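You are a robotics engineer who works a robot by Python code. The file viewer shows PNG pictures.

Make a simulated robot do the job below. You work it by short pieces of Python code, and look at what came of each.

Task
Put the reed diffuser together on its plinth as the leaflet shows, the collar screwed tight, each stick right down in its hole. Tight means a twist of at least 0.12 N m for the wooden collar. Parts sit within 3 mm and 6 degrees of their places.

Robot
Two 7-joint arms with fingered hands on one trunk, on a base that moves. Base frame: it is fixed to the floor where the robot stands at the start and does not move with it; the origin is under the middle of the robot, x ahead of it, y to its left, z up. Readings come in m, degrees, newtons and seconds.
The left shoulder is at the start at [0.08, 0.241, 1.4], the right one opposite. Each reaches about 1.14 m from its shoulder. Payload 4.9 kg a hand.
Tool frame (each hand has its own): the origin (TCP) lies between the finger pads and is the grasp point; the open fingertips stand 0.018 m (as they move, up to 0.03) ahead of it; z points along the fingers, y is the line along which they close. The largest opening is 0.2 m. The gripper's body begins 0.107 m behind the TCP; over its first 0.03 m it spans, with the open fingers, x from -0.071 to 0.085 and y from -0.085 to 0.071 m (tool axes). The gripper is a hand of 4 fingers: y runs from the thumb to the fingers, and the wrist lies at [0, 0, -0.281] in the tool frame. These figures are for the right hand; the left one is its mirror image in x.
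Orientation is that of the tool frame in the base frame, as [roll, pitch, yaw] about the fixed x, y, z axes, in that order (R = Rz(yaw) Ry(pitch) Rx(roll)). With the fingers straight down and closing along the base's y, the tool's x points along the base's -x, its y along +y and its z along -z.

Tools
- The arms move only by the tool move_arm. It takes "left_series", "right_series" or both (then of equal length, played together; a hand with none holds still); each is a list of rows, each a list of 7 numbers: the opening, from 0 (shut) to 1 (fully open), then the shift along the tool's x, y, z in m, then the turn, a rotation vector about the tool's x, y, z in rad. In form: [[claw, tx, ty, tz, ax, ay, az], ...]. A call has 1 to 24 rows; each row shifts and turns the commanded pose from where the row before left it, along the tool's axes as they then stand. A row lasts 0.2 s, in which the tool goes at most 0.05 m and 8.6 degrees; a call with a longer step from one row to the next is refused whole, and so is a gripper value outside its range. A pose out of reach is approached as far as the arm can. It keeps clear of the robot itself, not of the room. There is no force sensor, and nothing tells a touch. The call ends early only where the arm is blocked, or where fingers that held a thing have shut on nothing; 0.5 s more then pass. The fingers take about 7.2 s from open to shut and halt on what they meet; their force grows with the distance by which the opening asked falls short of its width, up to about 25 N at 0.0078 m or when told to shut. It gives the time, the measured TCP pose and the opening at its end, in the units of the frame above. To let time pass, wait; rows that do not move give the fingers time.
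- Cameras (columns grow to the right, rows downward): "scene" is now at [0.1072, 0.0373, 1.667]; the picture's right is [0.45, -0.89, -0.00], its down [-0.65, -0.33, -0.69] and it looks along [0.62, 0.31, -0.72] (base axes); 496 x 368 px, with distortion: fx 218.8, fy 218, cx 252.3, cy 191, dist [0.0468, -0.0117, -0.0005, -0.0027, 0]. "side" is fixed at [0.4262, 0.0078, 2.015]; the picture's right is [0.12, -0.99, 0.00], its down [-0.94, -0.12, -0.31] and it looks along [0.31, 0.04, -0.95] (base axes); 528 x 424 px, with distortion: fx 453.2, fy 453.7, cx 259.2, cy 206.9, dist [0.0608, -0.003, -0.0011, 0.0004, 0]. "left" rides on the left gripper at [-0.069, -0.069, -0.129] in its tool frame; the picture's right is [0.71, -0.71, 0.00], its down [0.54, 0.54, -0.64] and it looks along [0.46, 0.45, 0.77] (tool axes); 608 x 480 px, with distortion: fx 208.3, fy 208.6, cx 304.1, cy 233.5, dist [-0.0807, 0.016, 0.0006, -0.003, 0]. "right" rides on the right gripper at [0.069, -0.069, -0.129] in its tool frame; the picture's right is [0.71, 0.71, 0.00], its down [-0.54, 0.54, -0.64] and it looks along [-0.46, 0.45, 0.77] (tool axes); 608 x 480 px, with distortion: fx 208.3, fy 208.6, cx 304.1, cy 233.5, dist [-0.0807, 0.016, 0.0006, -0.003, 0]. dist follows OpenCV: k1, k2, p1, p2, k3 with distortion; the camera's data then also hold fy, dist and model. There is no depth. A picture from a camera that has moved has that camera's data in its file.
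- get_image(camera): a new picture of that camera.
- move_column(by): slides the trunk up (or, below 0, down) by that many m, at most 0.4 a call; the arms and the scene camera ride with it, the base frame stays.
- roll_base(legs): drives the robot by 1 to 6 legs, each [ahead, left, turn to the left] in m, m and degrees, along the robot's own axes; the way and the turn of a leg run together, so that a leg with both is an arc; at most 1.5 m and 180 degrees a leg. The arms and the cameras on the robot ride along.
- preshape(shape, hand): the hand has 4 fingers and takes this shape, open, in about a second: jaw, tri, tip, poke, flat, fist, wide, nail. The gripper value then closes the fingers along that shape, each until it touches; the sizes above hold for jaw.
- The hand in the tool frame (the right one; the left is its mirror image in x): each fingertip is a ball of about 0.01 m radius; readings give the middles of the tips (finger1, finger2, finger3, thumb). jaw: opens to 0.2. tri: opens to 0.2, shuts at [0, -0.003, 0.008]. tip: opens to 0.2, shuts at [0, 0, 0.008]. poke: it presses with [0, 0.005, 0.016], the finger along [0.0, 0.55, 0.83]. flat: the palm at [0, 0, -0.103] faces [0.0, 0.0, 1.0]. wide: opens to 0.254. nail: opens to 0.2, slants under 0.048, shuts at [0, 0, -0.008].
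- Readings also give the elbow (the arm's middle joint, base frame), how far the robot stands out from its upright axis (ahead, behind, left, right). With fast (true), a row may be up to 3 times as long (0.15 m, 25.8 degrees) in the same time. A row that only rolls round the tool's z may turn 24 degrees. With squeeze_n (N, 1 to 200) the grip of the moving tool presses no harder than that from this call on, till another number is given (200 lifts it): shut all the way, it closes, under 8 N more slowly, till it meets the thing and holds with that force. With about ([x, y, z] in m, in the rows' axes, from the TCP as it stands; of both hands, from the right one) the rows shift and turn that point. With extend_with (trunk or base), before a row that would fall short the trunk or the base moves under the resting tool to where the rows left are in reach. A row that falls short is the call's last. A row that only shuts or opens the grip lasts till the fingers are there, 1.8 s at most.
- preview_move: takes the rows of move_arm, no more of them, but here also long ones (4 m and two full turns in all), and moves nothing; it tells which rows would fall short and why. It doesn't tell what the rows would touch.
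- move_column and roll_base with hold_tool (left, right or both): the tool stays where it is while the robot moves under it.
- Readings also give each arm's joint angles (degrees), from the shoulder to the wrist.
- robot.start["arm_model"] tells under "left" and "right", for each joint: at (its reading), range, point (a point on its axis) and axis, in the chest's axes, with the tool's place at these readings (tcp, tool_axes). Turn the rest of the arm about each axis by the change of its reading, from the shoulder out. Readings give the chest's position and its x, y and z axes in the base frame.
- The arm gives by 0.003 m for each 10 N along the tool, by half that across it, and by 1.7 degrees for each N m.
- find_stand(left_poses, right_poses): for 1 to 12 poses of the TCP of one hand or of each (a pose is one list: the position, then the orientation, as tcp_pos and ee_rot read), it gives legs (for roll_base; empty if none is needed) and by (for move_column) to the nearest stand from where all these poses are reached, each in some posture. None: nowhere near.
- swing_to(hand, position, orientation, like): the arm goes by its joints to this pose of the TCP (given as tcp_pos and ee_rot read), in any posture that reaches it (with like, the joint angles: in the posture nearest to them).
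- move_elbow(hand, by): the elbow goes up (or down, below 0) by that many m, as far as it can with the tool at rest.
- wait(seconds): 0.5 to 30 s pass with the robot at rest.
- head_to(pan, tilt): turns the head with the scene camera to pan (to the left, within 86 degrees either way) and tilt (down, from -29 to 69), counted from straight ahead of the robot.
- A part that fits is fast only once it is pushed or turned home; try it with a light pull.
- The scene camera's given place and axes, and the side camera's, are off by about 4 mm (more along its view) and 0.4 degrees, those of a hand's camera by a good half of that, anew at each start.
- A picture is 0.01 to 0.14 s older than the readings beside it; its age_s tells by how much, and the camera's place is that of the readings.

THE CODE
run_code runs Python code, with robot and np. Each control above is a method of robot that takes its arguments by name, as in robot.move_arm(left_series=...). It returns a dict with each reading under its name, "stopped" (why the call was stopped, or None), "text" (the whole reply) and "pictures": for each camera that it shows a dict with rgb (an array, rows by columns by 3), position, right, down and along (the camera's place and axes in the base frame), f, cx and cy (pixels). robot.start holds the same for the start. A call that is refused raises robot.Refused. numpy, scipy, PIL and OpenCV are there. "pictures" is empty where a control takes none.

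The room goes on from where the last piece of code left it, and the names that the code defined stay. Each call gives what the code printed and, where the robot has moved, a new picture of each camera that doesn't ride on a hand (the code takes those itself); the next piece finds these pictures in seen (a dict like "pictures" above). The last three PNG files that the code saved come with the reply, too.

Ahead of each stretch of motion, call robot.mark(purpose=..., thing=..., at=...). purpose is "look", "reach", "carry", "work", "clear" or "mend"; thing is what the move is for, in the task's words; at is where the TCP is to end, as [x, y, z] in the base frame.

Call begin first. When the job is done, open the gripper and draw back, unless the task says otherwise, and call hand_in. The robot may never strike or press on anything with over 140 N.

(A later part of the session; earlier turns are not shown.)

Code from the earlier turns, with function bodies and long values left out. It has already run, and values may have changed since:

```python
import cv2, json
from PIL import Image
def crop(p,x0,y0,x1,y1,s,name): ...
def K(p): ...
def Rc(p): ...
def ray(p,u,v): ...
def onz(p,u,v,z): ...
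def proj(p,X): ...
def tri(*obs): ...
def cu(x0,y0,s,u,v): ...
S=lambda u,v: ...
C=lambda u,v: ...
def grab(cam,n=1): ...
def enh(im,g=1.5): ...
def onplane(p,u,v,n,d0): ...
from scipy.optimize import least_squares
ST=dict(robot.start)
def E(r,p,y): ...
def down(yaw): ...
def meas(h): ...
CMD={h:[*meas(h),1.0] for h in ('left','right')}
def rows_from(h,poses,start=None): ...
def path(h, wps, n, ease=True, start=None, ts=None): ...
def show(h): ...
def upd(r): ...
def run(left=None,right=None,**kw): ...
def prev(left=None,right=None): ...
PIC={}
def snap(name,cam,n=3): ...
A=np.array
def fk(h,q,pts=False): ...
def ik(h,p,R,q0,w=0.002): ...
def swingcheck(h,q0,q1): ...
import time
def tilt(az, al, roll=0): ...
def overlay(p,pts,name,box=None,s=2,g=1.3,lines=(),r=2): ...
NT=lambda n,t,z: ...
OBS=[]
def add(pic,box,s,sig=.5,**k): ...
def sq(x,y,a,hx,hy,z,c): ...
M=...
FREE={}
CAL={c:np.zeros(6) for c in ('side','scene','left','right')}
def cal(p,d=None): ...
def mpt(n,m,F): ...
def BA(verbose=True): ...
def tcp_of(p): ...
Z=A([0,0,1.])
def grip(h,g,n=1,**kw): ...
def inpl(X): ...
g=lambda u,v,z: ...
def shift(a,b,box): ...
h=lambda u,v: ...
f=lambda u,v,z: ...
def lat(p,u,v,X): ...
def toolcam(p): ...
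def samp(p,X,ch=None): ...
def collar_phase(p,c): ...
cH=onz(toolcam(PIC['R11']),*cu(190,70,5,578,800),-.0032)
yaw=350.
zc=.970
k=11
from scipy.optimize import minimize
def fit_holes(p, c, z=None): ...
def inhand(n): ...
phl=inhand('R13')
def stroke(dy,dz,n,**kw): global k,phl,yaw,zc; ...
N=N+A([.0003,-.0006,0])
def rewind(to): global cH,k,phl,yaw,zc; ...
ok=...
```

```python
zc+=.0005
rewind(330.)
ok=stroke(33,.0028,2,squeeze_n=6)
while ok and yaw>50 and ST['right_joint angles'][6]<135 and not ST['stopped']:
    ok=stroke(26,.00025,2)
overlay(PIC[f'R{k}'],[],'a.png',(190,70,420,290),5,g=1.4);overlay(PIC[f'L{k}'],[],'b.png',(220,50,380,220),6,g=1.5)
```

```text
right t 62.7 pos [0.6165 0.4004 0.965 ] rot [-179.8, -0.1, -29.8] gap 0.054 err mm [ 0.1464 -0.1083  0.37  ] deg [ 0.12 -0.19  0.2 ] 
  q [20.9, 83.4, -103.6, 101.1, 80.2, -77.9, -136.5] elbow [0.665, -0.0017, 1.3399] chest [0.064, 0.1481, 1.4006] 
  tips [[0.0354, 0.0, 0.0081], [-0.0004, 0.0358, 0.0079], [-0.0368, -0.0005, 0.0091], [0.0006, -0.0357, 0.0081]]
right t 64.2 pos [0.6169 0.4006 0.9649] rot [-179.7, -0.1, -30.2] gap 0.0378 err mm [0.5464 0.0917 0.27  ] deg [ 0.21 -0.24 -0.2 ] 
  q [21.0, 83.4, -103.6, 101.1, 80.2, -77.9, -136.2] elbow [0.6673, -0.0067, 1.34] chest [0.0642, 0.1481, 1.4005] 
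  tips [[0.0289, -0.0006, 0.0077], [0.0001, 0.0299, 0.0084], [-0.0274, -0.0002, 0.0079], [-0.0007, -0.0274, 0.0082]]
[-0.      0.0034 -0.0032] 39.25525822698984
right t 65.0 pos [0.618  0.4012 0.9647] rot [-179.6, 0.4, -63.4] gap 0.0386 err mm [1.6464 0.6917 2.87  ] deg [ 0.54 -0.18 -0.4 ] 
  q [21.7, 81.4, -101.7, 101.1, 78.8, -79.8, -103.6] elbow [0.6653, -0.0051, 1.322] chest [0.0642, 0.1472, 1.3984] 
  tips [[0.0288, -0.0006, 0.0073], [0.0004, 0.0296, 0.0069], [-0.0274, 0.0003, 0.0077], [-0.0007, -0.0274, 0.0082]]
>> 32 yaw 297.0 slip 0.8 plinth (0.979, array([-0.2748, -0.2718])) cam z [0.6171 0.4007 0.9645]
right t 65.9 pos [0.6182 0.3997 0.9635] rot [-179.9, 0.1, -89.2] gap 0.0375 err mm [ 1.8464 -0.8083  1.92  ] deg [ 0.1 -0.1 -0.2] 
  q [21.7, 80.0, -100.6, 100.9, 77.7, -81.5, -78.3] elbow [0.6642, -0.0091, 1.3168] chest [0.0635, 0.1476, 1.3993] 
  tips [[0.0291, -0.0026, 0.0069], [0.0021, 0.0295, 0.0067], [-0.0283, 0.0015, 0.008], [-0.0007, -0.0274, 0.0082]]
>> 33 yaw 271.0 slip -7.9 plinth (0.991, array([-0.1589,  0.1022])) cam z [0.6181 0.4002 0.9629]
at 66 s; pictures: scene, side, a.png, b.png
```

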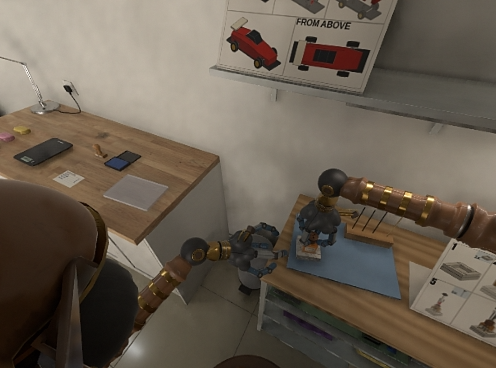

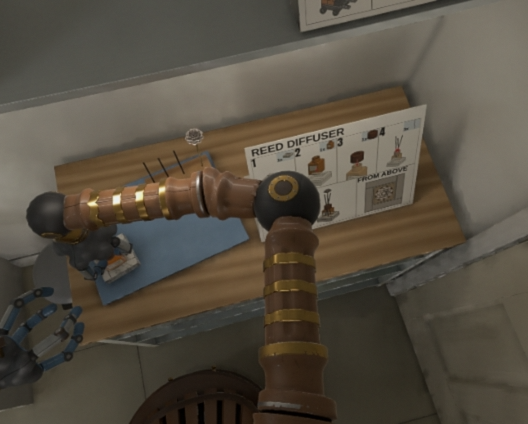

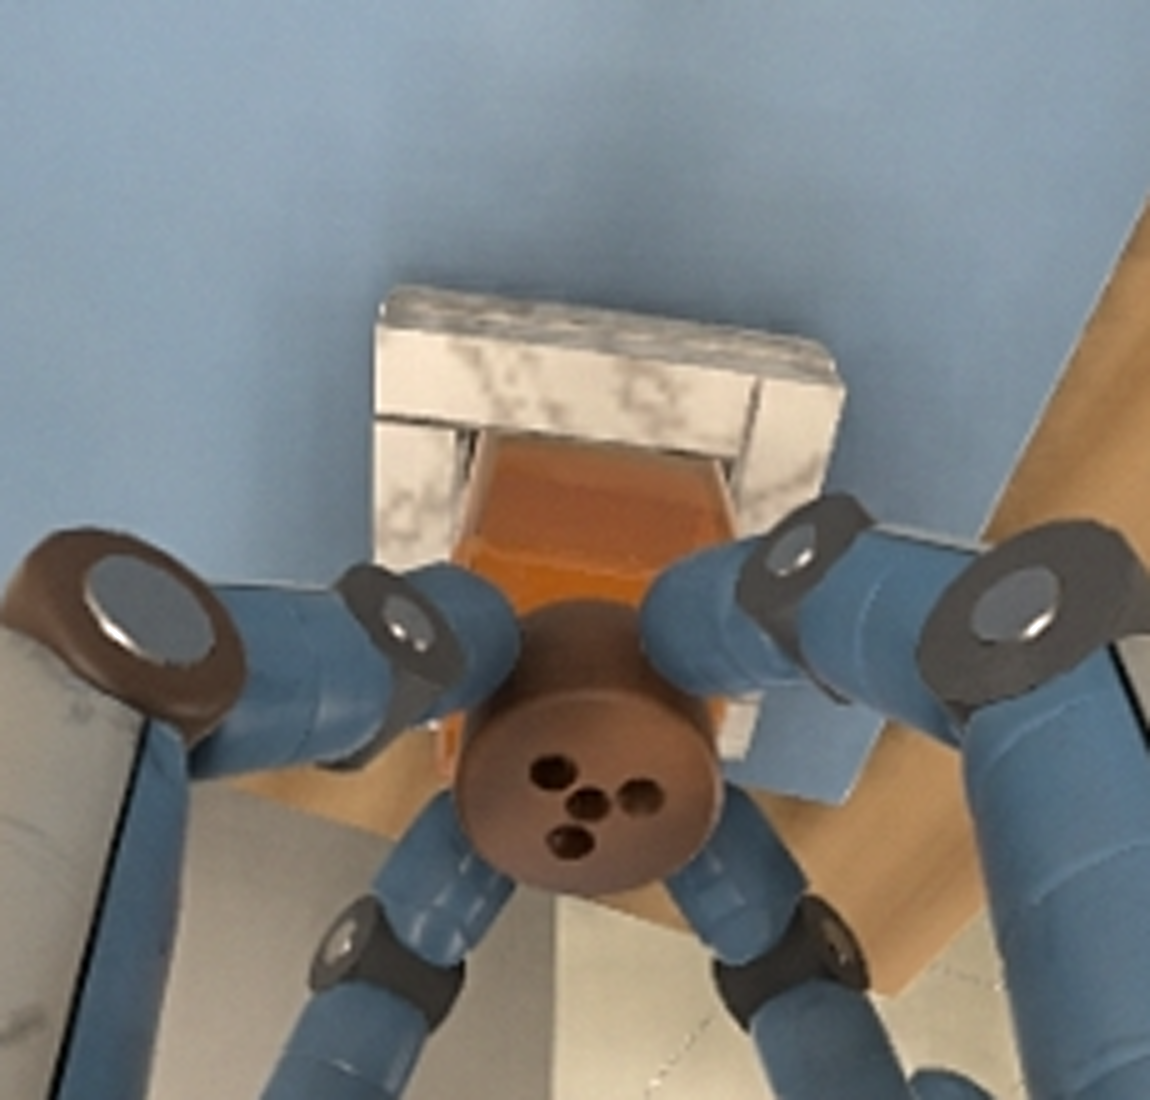

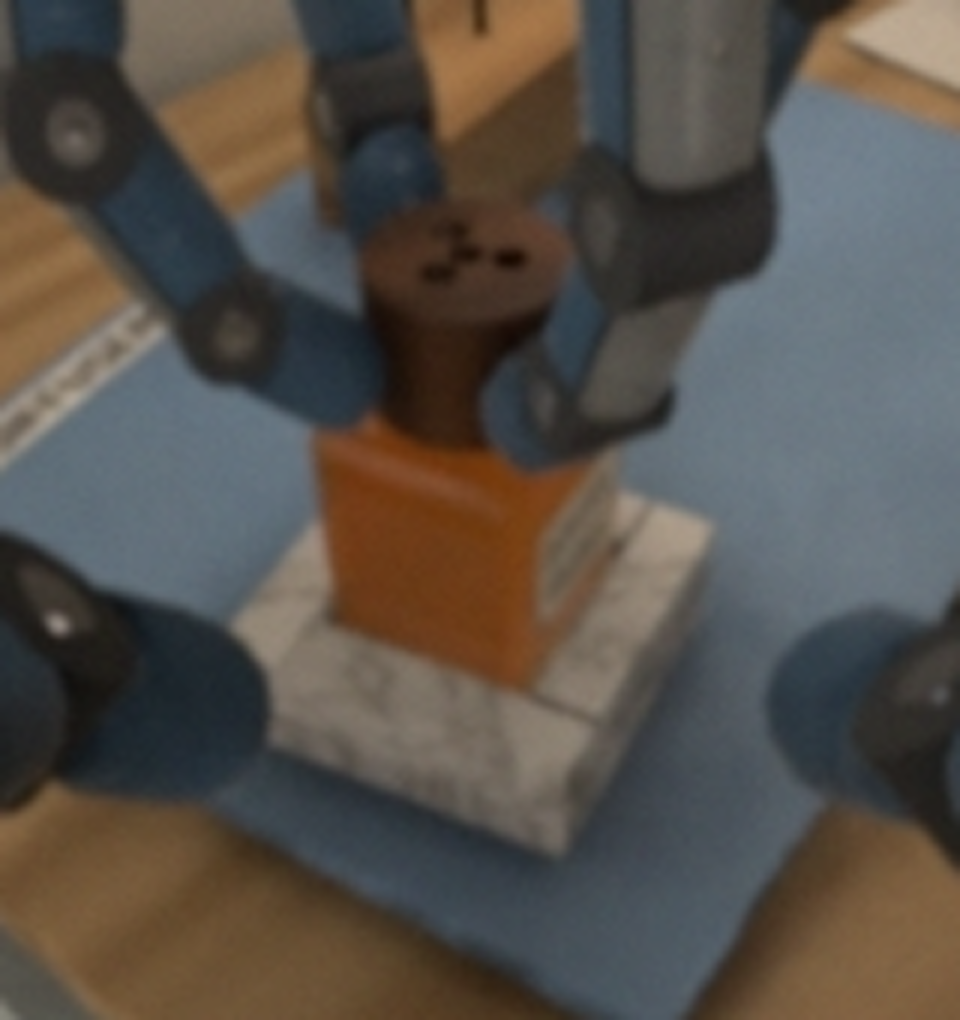

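```python
grip('right',0,1,squeeze_n=13)
stroke(16,.0015,4)
overlay(PIC[f'R{k}'],[],'a.png',(190,70,420,290),5,g=1.4);overlay(PIC[f'L{k}'],[],'b.png',(220,50,380,220),6,g=1.5)
```

```text
right t 66.6 pos [0.6184 0.3995 0.963 ] rot [-179.9, 0.0, -88.9] gap 0.0374 err mm [ 2.0464 -1.0083  1.42  ] deg [ 0.  -0.1  0.1] 
  q [21.8, 80.0, -100.6, 100.8, 77.7, -81.5, -78.5] elbow [0.6642, -0.0091, 1.3168] chest [0.0637, 0.1476, 1.3993] 
  tips [[0.0286, -0.0021, 0.0068], [0.0005, 0.0293, 0.0074], [-0.0272, 0.0011, 0.007], [0.0002, -0.0264, 0.0073]]
right t 67.8 pos [0.6186 0.4    0.9627] rot [-179.9, 0.1, -104.9] gap 0.0379 err mm [ 2.2464 -0.5083  2.62  ] deg [ 0.07 -0.12  0.1 ] 
  q [21.9, 79.2, -100.0, 100.9, 77.0, -82.3, -62.6] elbow [0.6617, -0.0079, 1.3105] chest [0.0633, 0.1476, 1.3993] 
  tips [[0.0274, 0.0017, 0.0066], [0.0015, 0.0283, 0.007], [-0.0272, 0.0011, 0.007], [0.0002, -0.0264, 0.0073]]
>> 34 yaw 255.0 slip -3.8 plinth (0.983, array([-0.0763,  0.0714])) cam z [0.618  0.399  0.9615]
at 68 s; pictures: scene, side, a.png, b.png
```

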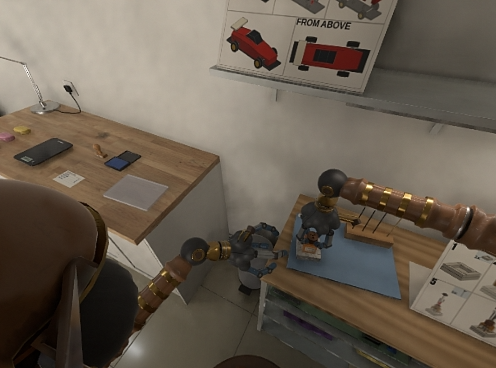

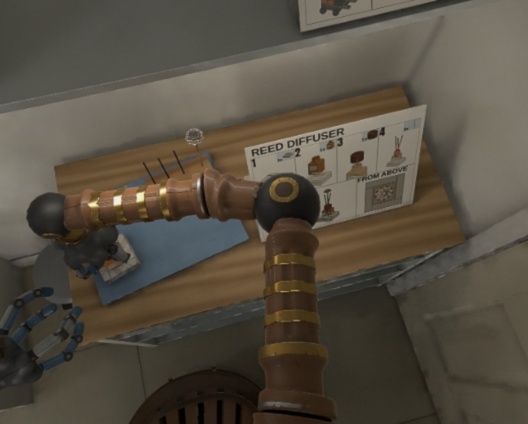

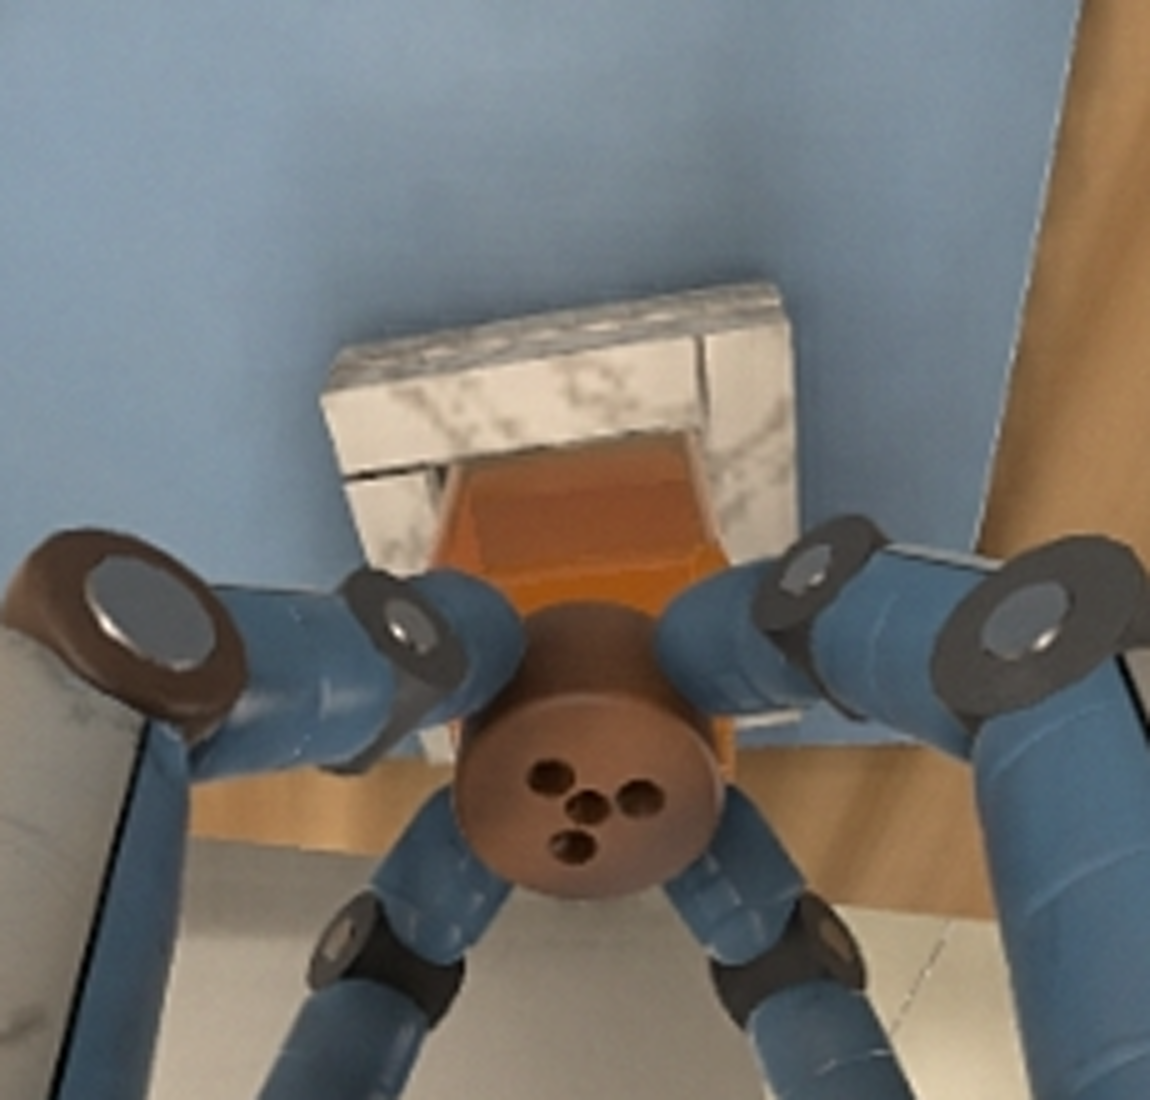

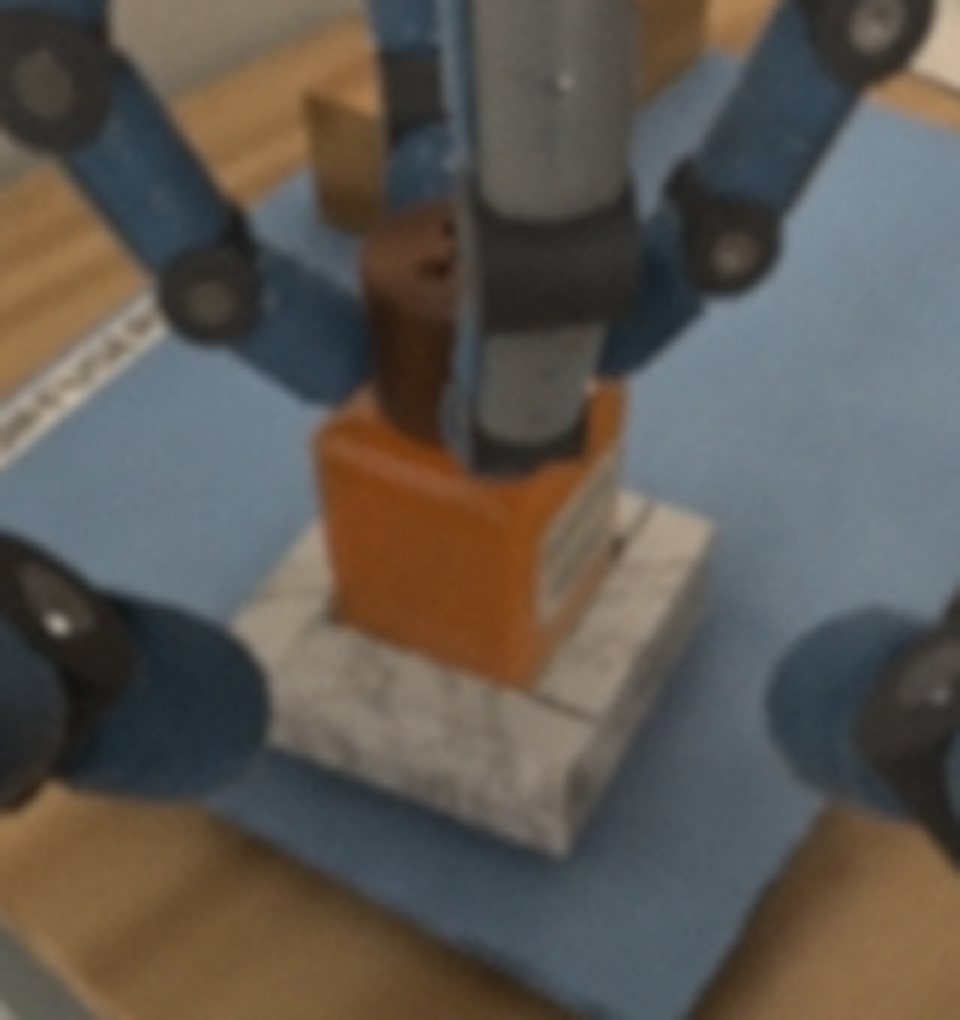

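```python
stroke(18,.0003,4)
overlay(PIC[f'R{k}'],[],'a.png',(190,70,420,290),5,g=1.4);overlay(PIC[f'L{k}'],[],'b.png',(220,50,380,220),6,g=1.5)
```

```text
right t 68.9 pos [0.6184 0.3991 0.962 ] rot [179.9, 0.2, -122.4] gap 0.0376 err mm [ 2.0464 -1.4083  2.22  ] deg [ 0.22 -0.02  0.6 ] 
  q [22.1, 78.1, -99.1, 100.9, 76.2, -83.3, -45.5] elbow [0.6643, -0.0121, 1.3019] chest [0.0632, 0.1475, 1.3991] 
  tips [[0.0281, -0.0003, 0.0076], [0.0027, 0.028, 0.0068], [-0.026, 0.0006, 0.0071], [0.0002, -0.0264, 0.0073]]
>> 35 yaw 237.0 slip -8.4 plinth (0.951, array([-4.2102,  1.4449])) cam z [0.6168 0.3992 0.962 ]
at 69 s; pictures: scene, side, a.png, b.png
```

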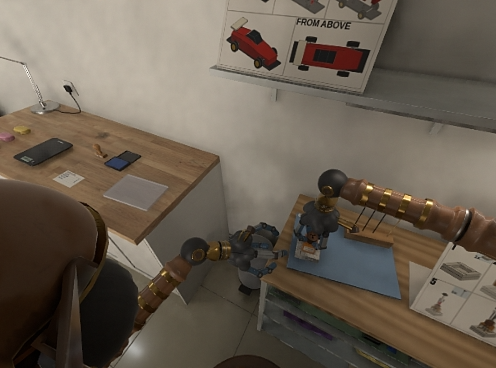

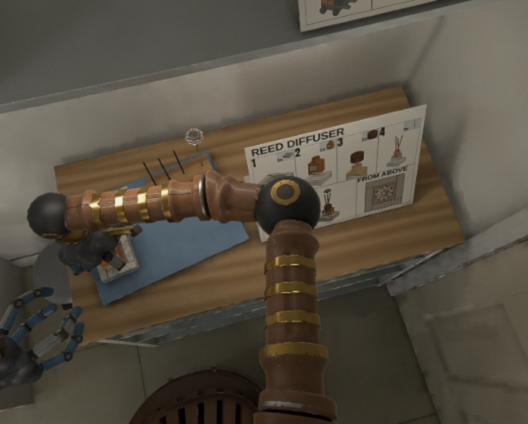

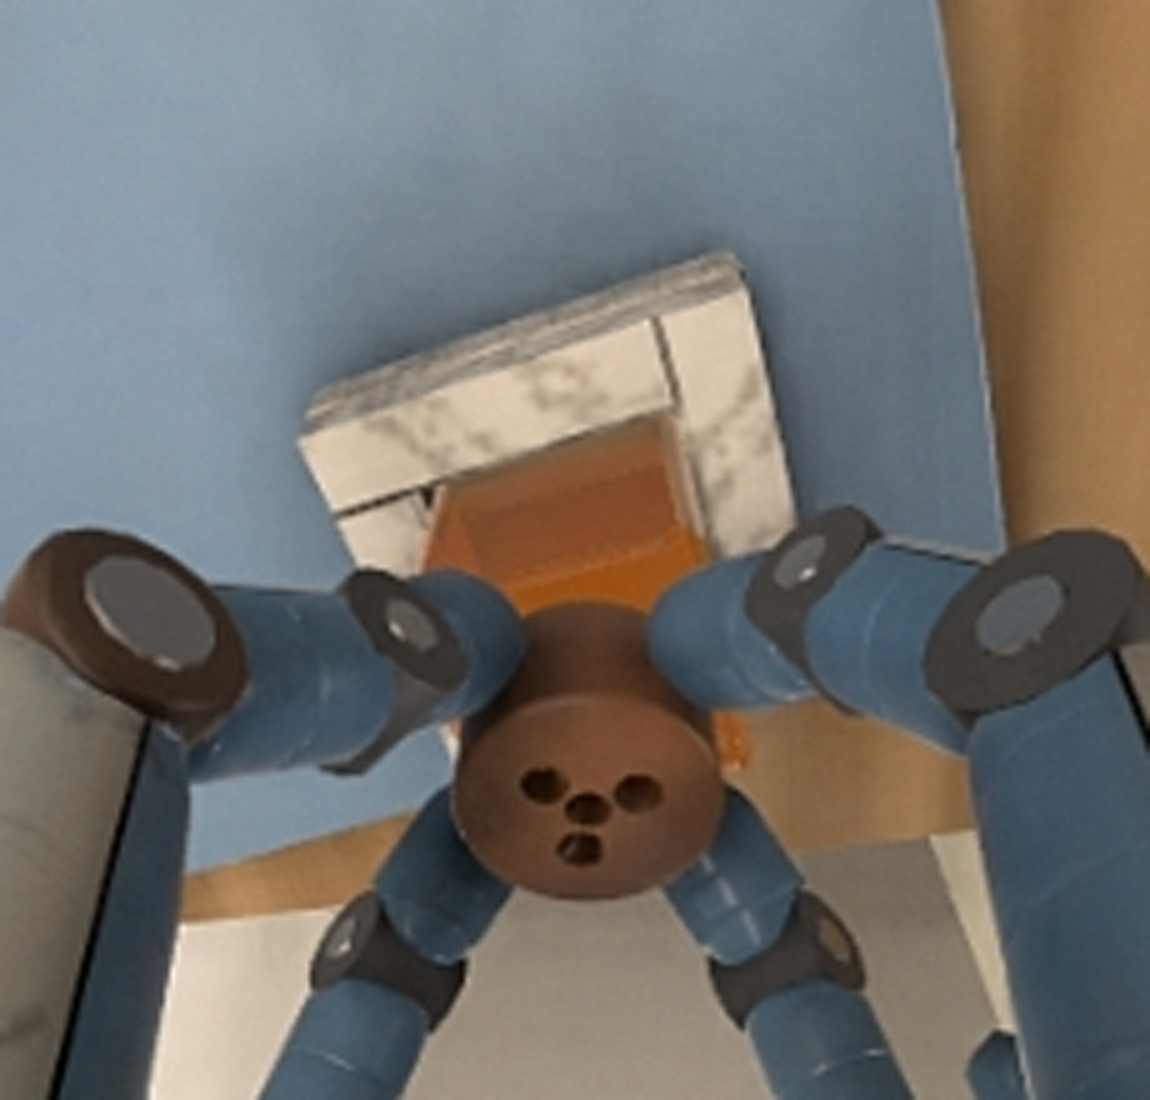

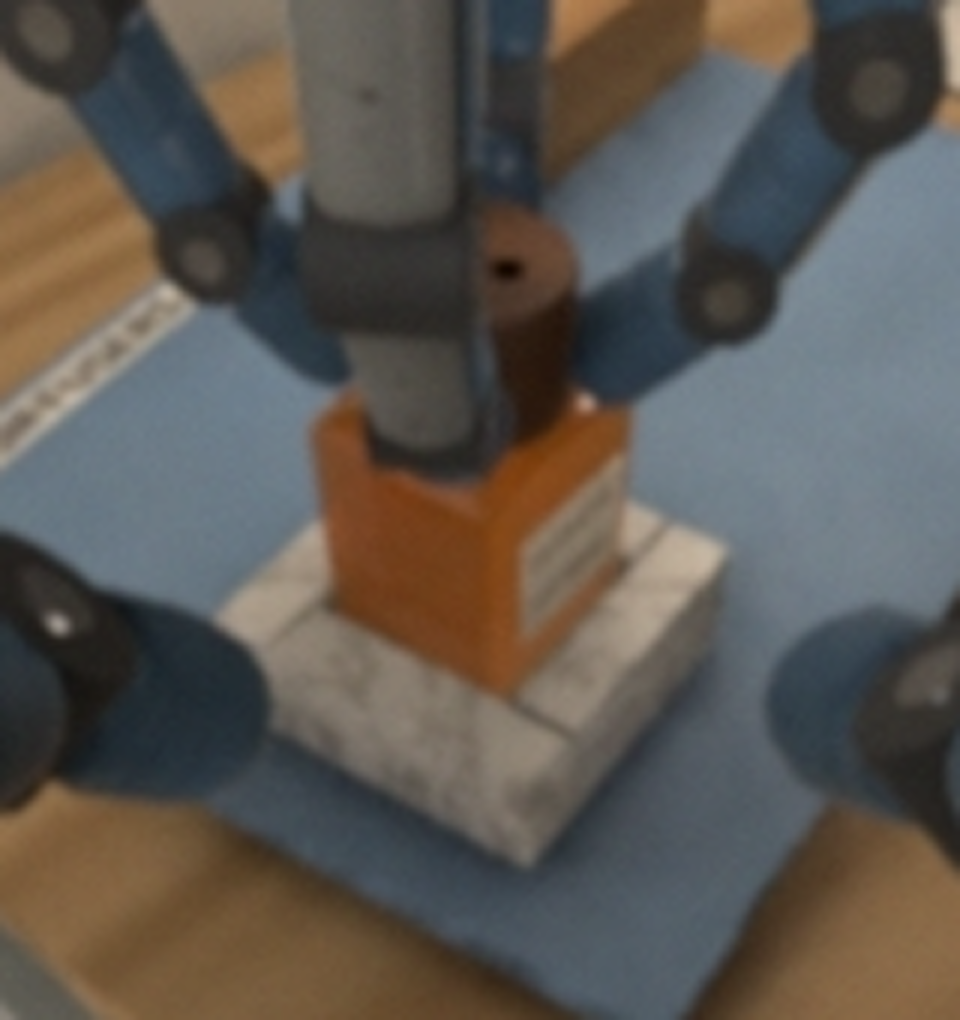

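```python
for i in range(12,36):
    p=PIC[f'R{i}'];c=p['cmd']['right'][1]
    print(i,np.degrees((tcp_of(p)[1]*c.inv()).as_rotvec()[2]).round(2),np.degrees((E(*p['st']['right_ee_rot'])*c.inv()).as_rotvec()[2]).round(2),end=' | ')
F=FREE
e1=F['leafBR']-F['leafBL'];e2=F['leafTL']-F['leafBL'];print(np.linalg.norm(e1),np.linalg.norm(e2))
u1=e1/np.linalg.norm(e1);u2=e2/np.linalg.norm(e2)
def rect(p,a0,a1,b0,b1,res=.00015):
    a,b=np.meshgrid(np.arange(a0,a1,res),np.arange(b1,b0,-res))
    uv=proj(cal(p),F['leafBL']+a.reshape(-1,1)*u1+b.reshape(-1,1)*u2).reshape(*a.shape,2).astype(np.float32)
    return cv2.remap(p['rgb'],uv[...,0],uv[...,1],cv2.INTER_CUBIC)
Image.fromarray(np.hstack([enh(rect(PIC['right0'],.15,.24,.005,.135),1.3),enh(rect(PIC['side0'],.15,.24,.005,.135),1.6),enh(rect(PIC['R1'],.02,.1,.005,.135),1.3)])).save('a.png')
Image.fromarray(np.hstack([enh(rect(PIC['R2'],.02,.1,.005,.135),1.3),enh(rect(PIC['side0'],.32,.41,.135,.265),1.6)[:867]])).save('b.png')
Image.fromarray(np.vstack([np.hstack([PIC[n]['rgb'] for n in('R3','R5')]),np.hstack([PIC[n]['rgb'] for n in('R16','R17')])])).save('c.png')
```

```text
12 -0.32 -0.4 | 13 -0.51 -0.3 | 14 -0.35 -0.4 | 15 -0.41 -0.4 | 16 -0.37 -0.3 | 17 -0.25 -0.2 | 18 -0.4 -0.4 | 19 -0.65 -0.6 | 20 0.04 0.1 | 21 -0.3 -0.3 | 22 -0.14 -0.1 | 23 -0.32 -0.3 | 24 -0.26 -0.3 | 25 -0.42 -0.4 | 26 0.03 -0.0 | 27 -0.1 -0.2 | 28 -0.15 -0.3 | 29 -0.2 -0.2 | 30 0.08 0.0 | 31 -0.23 -0.2 | 32 -0.31 -0.4 | 33 -0.01 -0.2 | 34 0.12 0.1 | 35 0.62 0.6 | 0.4193080187611524 0.2991897421474259
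at 69 s; pictures: a.png, b.png, c.png
```

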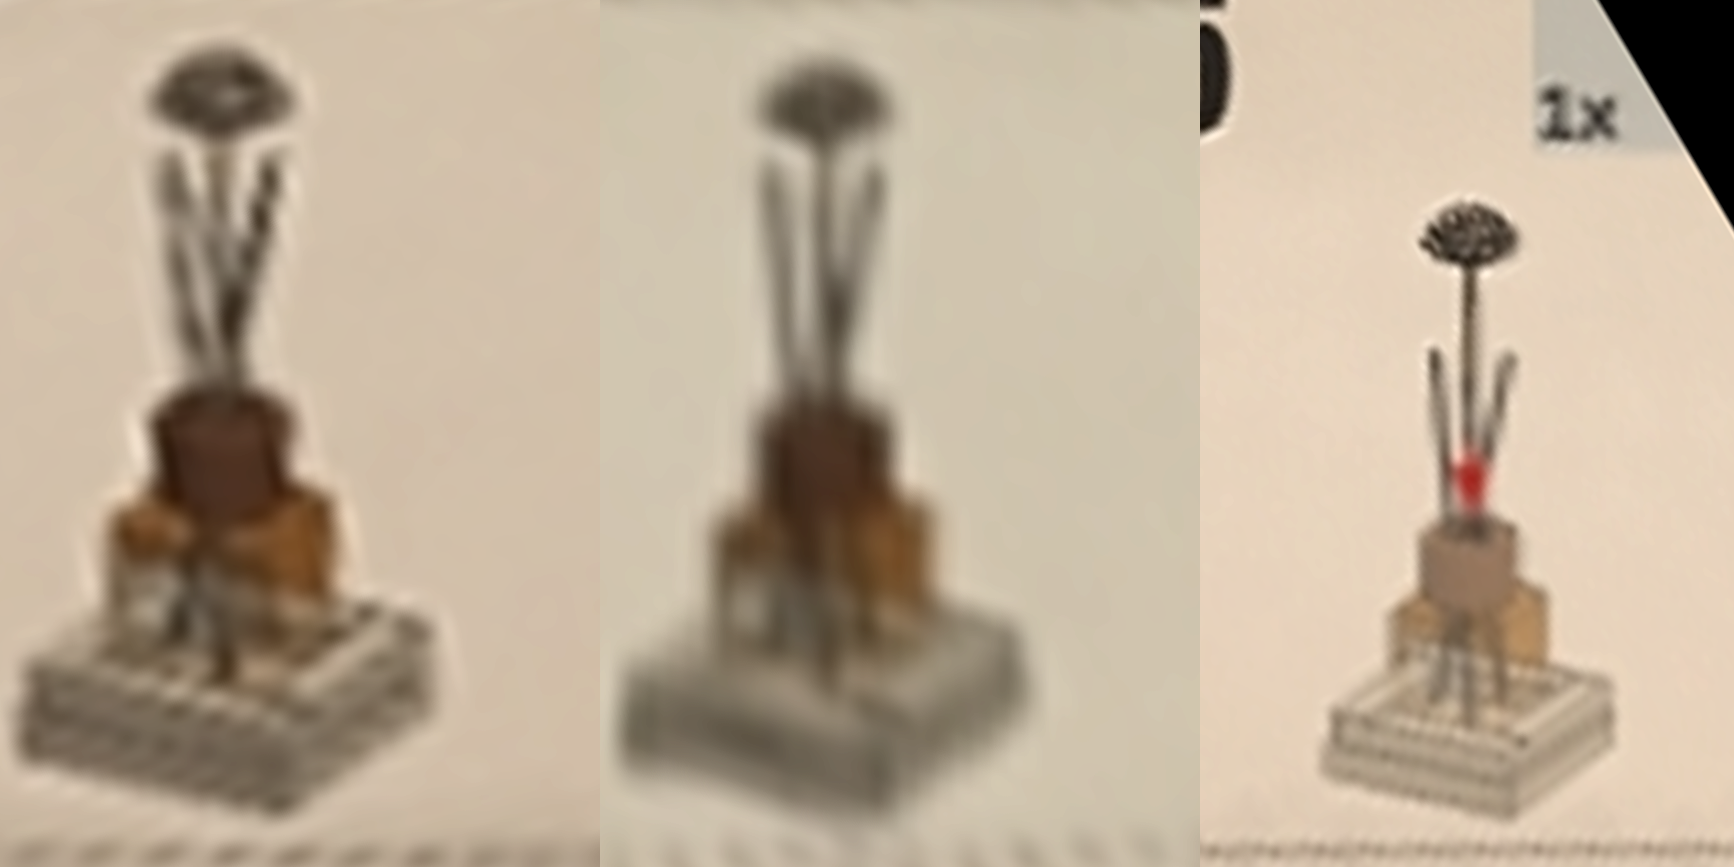

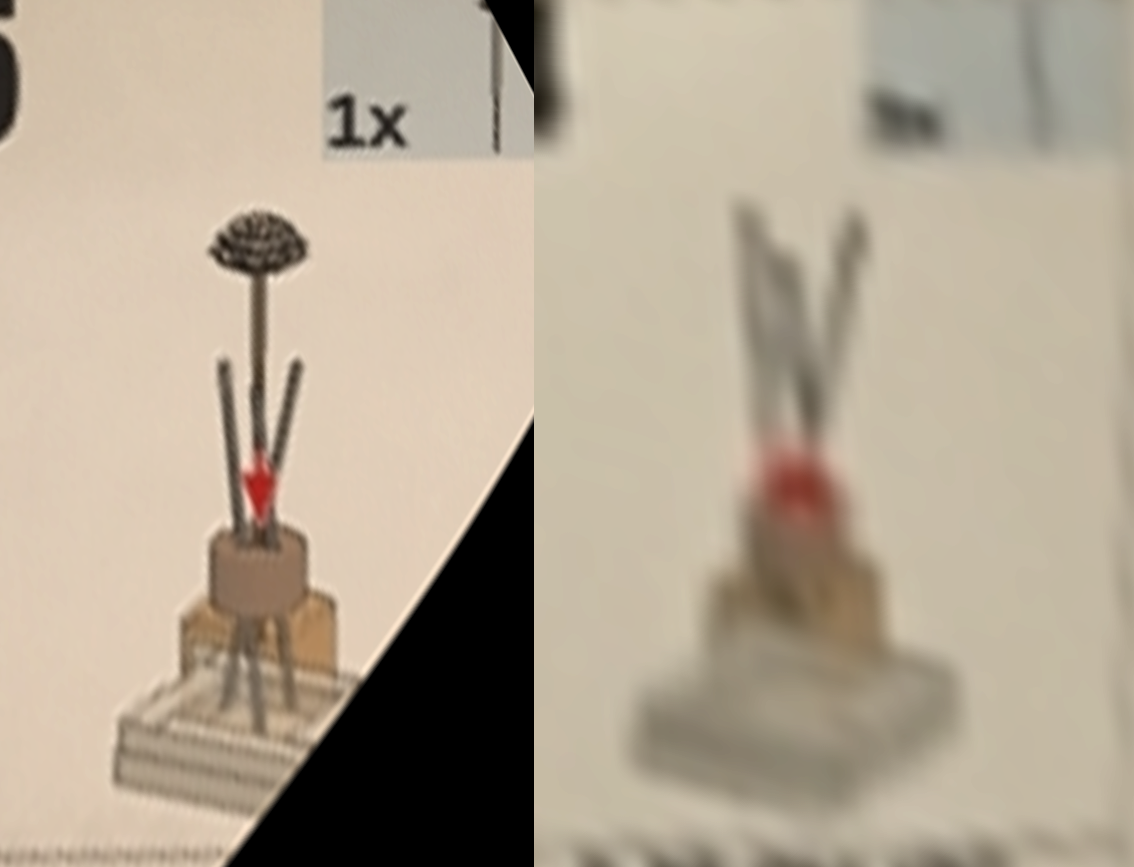

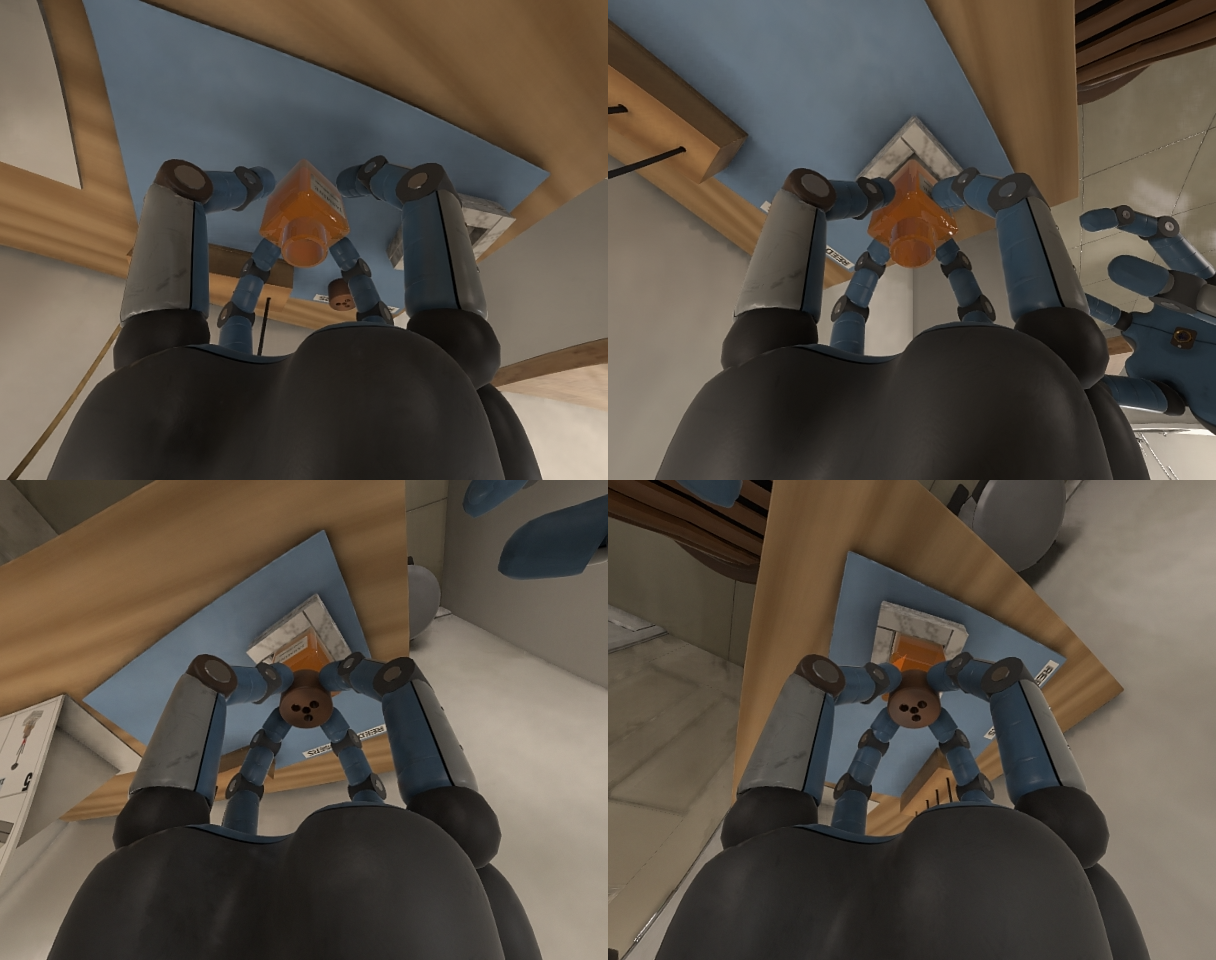

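```python
p1=[(N+.961*Z,down(237.5),.24),(N+.962*Z,down(237.5),.27),(N+.963*Z,down(237.5),.3)]
p2=path('right',[(N+A([.002,-.003,1.01]),down(235),.42),(A([.675,.305,1.06]),tilt(35,32),.65)],14,start=p1[-1])
r=prev(right=p1+p2)
if 'fall short' not in r['text']:
    robot.mark(purpose='clear',thing='wooden collar',at=list(p2[-1][0]))
    run(right=p1+p2)
    snap('L36','left',5);snap('S36','side');snap('C36','scene')
    robot.mark(purpose='reach',thing='first reed',at=[.813,.328,1.027])
    r=robot.preshape(shape='tip',hand='right');CMD['right'][2]=1.0;upd(r);show('right')
    overlay(snap('R37','right'),[],'a.png',g=1.2);overlay(snap('L37','left',5),[],'b.png',(220,50,380,220),6,g=1.5)
```

```text
every row is in reach
right fingertips at the last pose, as now bent (base frame): [[0.659, 0.292, 1.039], [0.661, 0.328, 1.052], [0.697, 0.32, 1.068], [0.694, 0.285, 1.053]]
right t 73.1 pos [0.6766 0.3034 1.0603] rot [179.6, 32.1, -145.3] gap 0.1287 err mm [ 1.6 -1.6  0.3] deg [ 0.34  0.11 -0.09] 
  q [45.4, 79.8, -99.6, 131.0, 44.8, -80.6, -13.9] elbow [0.6405, -0.192, 1.3115] chest [0.0629, 0.1465, 1.3983] 
  tips [[0.0744, -0.0001, 0.0085], [-0.0003, 0.0747, 0.0088], [-0.0749, -0.0003, 0.0083], [-0.0008, -0.0743, 0.0083]]
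right t 74.0 pos [0.6766 0.3034 1.0604] rot [179.6, 32.1, -145.3] gap 0.1952 err mm [ 1.6 -1.6  0.4] deg [ 0.34  0.11 -0.09] 
  q [45.4, 79.8, -99.6, 131.0, 44.9, -80.6, -13.9] elbow [0.6405, -0.192, 1.3115] chest [0.0629, 0.1464, 1.3983] 
  tips [[0.1413, 0.0005, -0.0097], [-0.0006, 0.1091, 0.0087], [-0.1396, -0.0002, -0.0074], [-0.0001, -0.1103, 0.0088]]
at 74 s; pictures: scene, side, a.png, b.png
```

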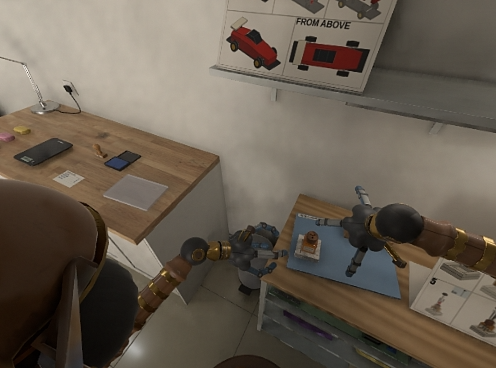

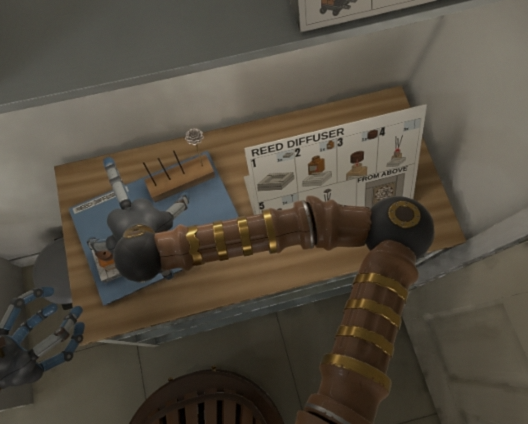

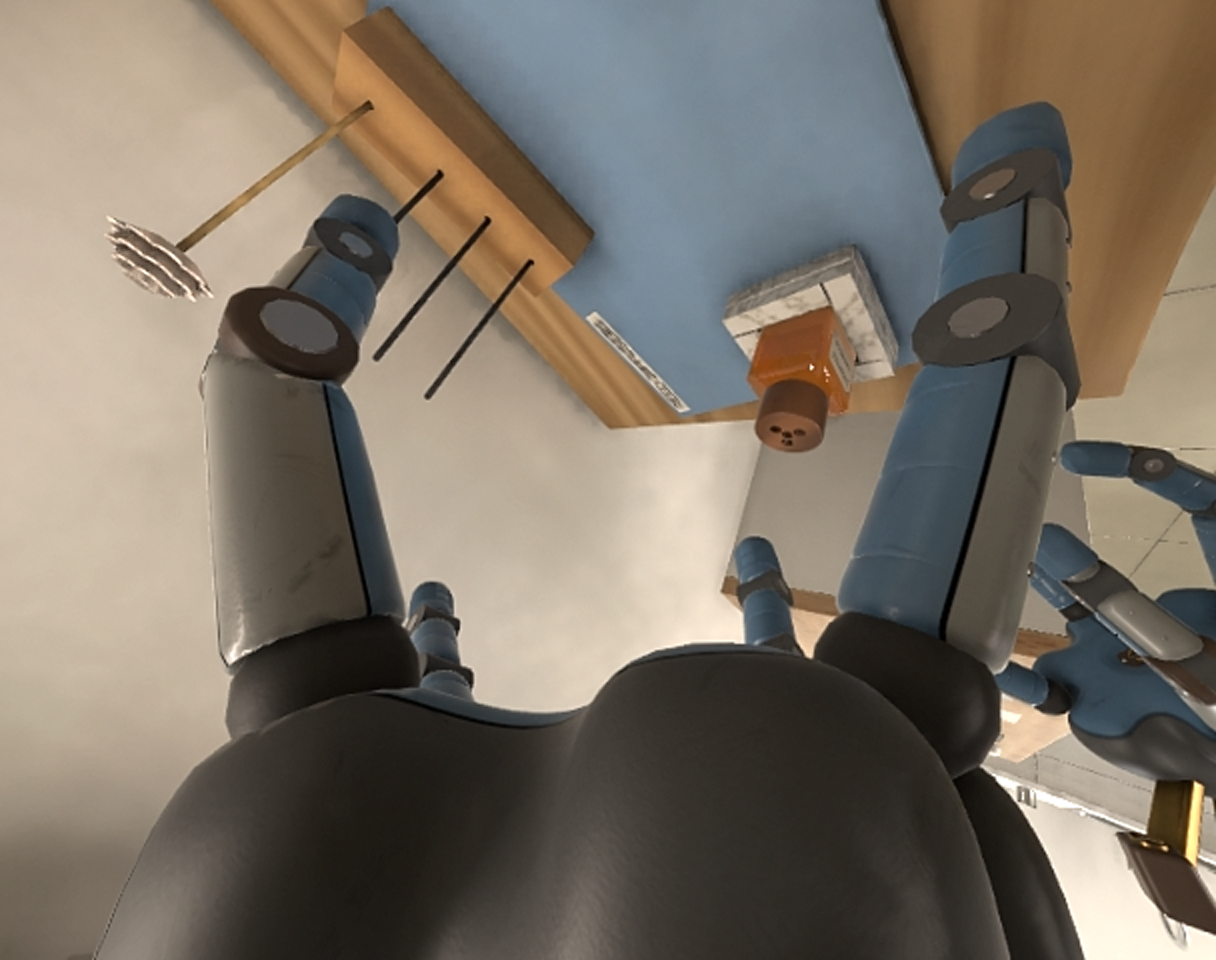

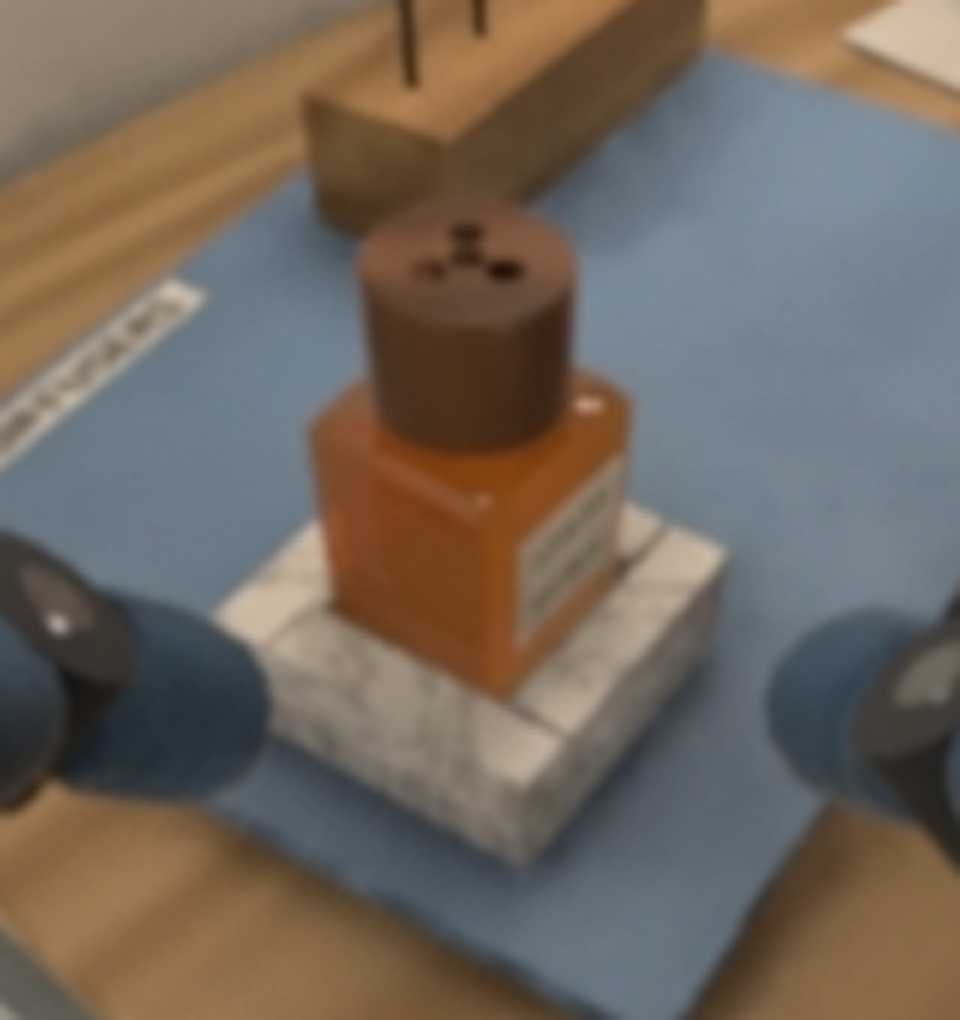

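```python
b=(190,70)
add('R11',b,5,ptBL=(341,361),ptBR=(800,329),matFL=(329,790),cc0=(578,800))
add('R13',b,5,ptBR=(333,361),ptFR=(795,322),cc1=(581,798))
add('R10',b,5,ptBL=(354,335),ptBR=(783,305))
add('R33',b,5,ptBR=(376,327),ptFR=(847,386),matFL=(844,805),cc3=(588,803))
add('L33',(220,50),6,cc3=(465,254),pbFL=(563,857),ptFR=(715,525))
add('R19',b,5,ptBL=(462,270),ptBR=(867,471),cc2=(579,802))
add('L19',(220,50),6,cc2=(467,235),pbFL=(563,857),ptFR=(716,525))
add('R6',(190,100),5,ptFR=(575,130),pbFR=(574,90))
add('R16',(0,0),1,1.,matFR=(83,218));add('R17',(0,0),1,1.,matFL=(240,71),matBL=(457,179))
for n,c in (('R15','cc4'),('R16','cc5'),('R17','cc6')):
    t=toolcam(PIC[n]);OBS.append((n,c,proj(t,fit_holes(t,A([-.0015,.002,-.0032]))[0])[0],.5))
add('R37',(0,0),2,.7,cc7=(787,438),r1b=(531,262),r2b=(488,219),r3b=(440,173),flb=(371,104),r1t=(427,398),r2t=(376,359))
add('L37',(220,50),6,cc7=(466,256))
CCZ=dict(cc0=0,cc1=90,cc4=170,cc5=210,cc6=250,cc2=330,cc3=711,cc7=725)
M.update(cx=.617,cy=.4,cz=.967,pitch=.0035)
_mpt=mpt
def mpt(n,m,F):
    if n in CCZ: return A([m['cx'],m['cy'],m['cz']+m['pitch']*(725-CCZ[n])/360])
    return _mpt(n,m,F)
def fproj(p,pos,R,X):
    Y=(X-pos)@R;x=Y[:,0]/Y[:,2];y=Y[:,1]/Y[:,2];k1,k2,p1,p2,k3=p['dist'];r2=x*x+y*y;d=1+k1*r2+k2*r2*r2
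    return np.c_[p['f']*(x*d+2*p1*x*y+p2*(r2+2*x*x))+p['cx'],p['fy']*(y*d+p1*(r2+2*y*y)+2*p2*x*y)+p['cy']]
DP={}
def BA2():
    mk,fk_,ck=list(M),list(FREE),list(CAL)
    O=sorted([o for o in OBS if mpt(o[1],M,FREE) is not None],key=lambda o:o[0]);pics=sorted({o[0] for o in O})
    G={pn:([o[1] for o in O if o[0]==pn],A([o[2] for o in O if o[0]==pn]),A([o[3] for o in O if o[0]==pn])[:,None],Rc(PIC[pn])) for pn in pics}
    names={o[1] for o in O};dk=[p for p in pics if PIC[p]['cam']!='side']
    i1=len(mk);i2=i1+3*len(fk_);i3=i2+6*len(ck)
    un=lambda x:(dict(zip(mk,x)),dict(zip(fk_,x[i1:i2].reshape(-1,3))),dict(zip(ck,x[i2:i3].reshape(-1,6))),dict(zip(dk,x[i3:].reshape(-1,6))))
    def f(x):
        m,F,Cc,D=un(x);r=[];pt={n:mpt(n,m,F) for n in names}
        for pn in pics:
            ns,uv,sg,R=G[pn];p=PIC[pn];d=Cc[p['cam']]+D.get(pn,0)
            r.append(((fproj(p,p['position']+R@d[:3],R@cv2.Rodrigues(d[3:].copy())[0],A([pt[n] for n in ns]))-uv)/sg).ravel())
        for c in ck: r.append(Cc[c]/((1 if c in('side','scene') else .6)*A([.004,.004,.006,.006,.006,.006])))
        r.append((x[i3:].reshape(-1,6)/A([.0008]*3+[.0012]*3)).ravel())
        return np.concatenate(r)
    x0=np.r_[[M[k] for k in mk],np.ravel([FREE[k] for k in fk_]),np.ravel([CAL[k] for k in ck]),np.ravel([DP.get(k,np.zeros(6)) for k in dk])]
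    s=least_squares(f,x0,x_scale='jac',loss='soft_l1',f_scale=1.5,max_nfev=15)
    m,F,Cc,D=un(s.x);M.update(m);FREE.update(F);CAL.update(Cc);DP.update(D)
    print({k:round(float(v),4) for k,v in M.items()});print(FREE)
    for c in ck:print(c,CAL[c][:3]*1e3,np.degrees(CAL[c][3:]))
    rr=s.fun[:2*len(O)].reshape(-1,2);print('rms',np.sqrt((rr**2).mean()),[(o[0],o[1],(e*o[3]).round(1)) for o,e in zip(O,rr) if np.linalg.norm(e)>2.2])
t0=time.time();BA2();print(time.time()-t0)
o,d=ray(toolcam(PIC['R10']),*cu(190,70,5,578,800));print([o+d*(z-o[2])/d[2] for z in(-.003,-.005)])
CC=A([M['cx'],M['cy'],M['cz']])
for n in('R35','R37','L37'): print(n,fit_holes(cal(PIC[n]),CC))
```

```text
{'mx': 0.7243, 'my': 0.314, 'ma': 32.4066, 'mhx': 0.1384, 'mhy': 0.1984, 'mz': 0.8617, 'px': 0.6169, 'py': 0.3995, 'pa': 39.2252, 'ph': 0.0445, 'pk': 0.026, 'pz': 0.892, 'pf': 0.8803, 'bx': 0.7067, 'by': 0.2683, 'ba': 4.7114, 'bh': 0.0244, 'bz': 0.9227, 'bnz': 0.9429, 'cx': 0.617, 'cy': 0.4002, 'cz': 0.9708, 'pitch': 0.0034}
{'r2b': array([0.836 , 0.2972, 0.9036]), 'flb': array([0.8851, 0.2195, 0.9033]), 'tabBL': array([0.8536, 0.6327, 0.8472]), 'r3b': array([0.8573, 0.2635, 0.9035]), 'tabFR': array([ 0.7827, -0.4935,  0.8436]), 'leafTR': array([ 1.0108, -0.2956,  1.1082]), 'col': array([0.7631, 0.4199, 0.8898]), 'tabFL': array([0.4008, 0.4517, 0.8402]), 'r3t': array([0.8577, 0.2666, 1.0374]), 'r2t': array([0.8366, 0.3003, 1.0365]), 'leafBL': array([0.7112, 0.0387, 0.853 ]), 'r1t': array([0.8202, 0.3315, 1.0369]), 'r1b': array([0.8158, 0.331 , 0.903 ]), 'flt': array([0.8931, 0.2219, 1.0579]), 'leafBR': array([ 0.8663, -0.3508,  0.856 ]), 'leafTL': array([0.8523, 0.0948, 1.1106])}
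side [-2.2973 -0.7787 -0.3939] [-0.0194  0.0398 -0.1924]
scene [ 3.0657 -1.636  -4.804 ] [ 0.3238  0.4108 -0.1729]
left [-1.8143  1.3276  0.1219] [-0.0427  0.1372  0.1289]
right [-1.3208 -0.6165 -2.7194] [ 0.0068 -0.0377 -0.1344]
rms 0.6376017328233009 [('L2', 'ptBR', array([-0. ,  1.4])), ('L2', 'matFL', array([-0. , -1.2])), ('scene0', 'ptBL', array([0.1, 1.4]))]
4.206544399261475
[array([-0.0027,  0.0019, -0.003 ]), array([-0.0016,  0.0008, -0.005 ])]
R35 (array([0.6161, 0.3995, 0.9708]), np.float64(-22.68173976025146))
R37 (array([0.6172, 0.4004, 0.9708]), np.float64(-23.664142326248914))
L37 (array([0.6178, 0.3998, 0.9708]), np.float64(-23.6149593918515))
at 74 s; pictures: none, as the robot has not moved
```

```python
PIN=A([0,0,.008])
def unit(v): return v/np.linalg.norm(v)
def at(pinch,R): return pinch-R.apply(PIN)
def hz(az): return A([np.cos(np.radians(az)),np.sin(np.radians(az)),0])
def gp(i,d=.013):
    t,b=FREE[f'r{i}t'],FREE[f'r{i}b'];return t-d*unit(t-b)
RG=tilt(32.5,50);G=at(gp(1),RG)
robot.mark(purpose='reach',thing='first reed',at=list(G))
run(right=path('right',[(G-.04*hz(32.5)+.004*Z,RG,.32)],24))
p=snap('R38','right');overlay(cal(p),[gp(1),gp(2),gp(3)],'a.png',g=1.2);snap('L38','left',6);snap('S38','side')
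overlay(p,[],'b.png',(0,140,200,300),6,g=1.2)
```

```text
right t 80.0 pos [0.7821 0.3054 1.0335] rot [179.8, 49.9, -147.7] gap 0.0643 err mm [ 1.2738 -1.3003  0.4353] deg [ 0.06  0.15 -0.05] 
  q [51.1, 73.5, -107.0, 123.7, 18.3, -68.3, -13.0] elbow [0.615, -0.2231, 1.2635] chest [0.0642, 0.1466, 1.4016] 
  tips [[0.1428, -0.0002, -0.0099], [-0.0001, 0.0426, 0.0079], [-0.1437, -0.0001, -0.0108], [0.0006, -0.0426, 0.0075]]
at 80 s; pictures: scene, side, a.png, b.png
```

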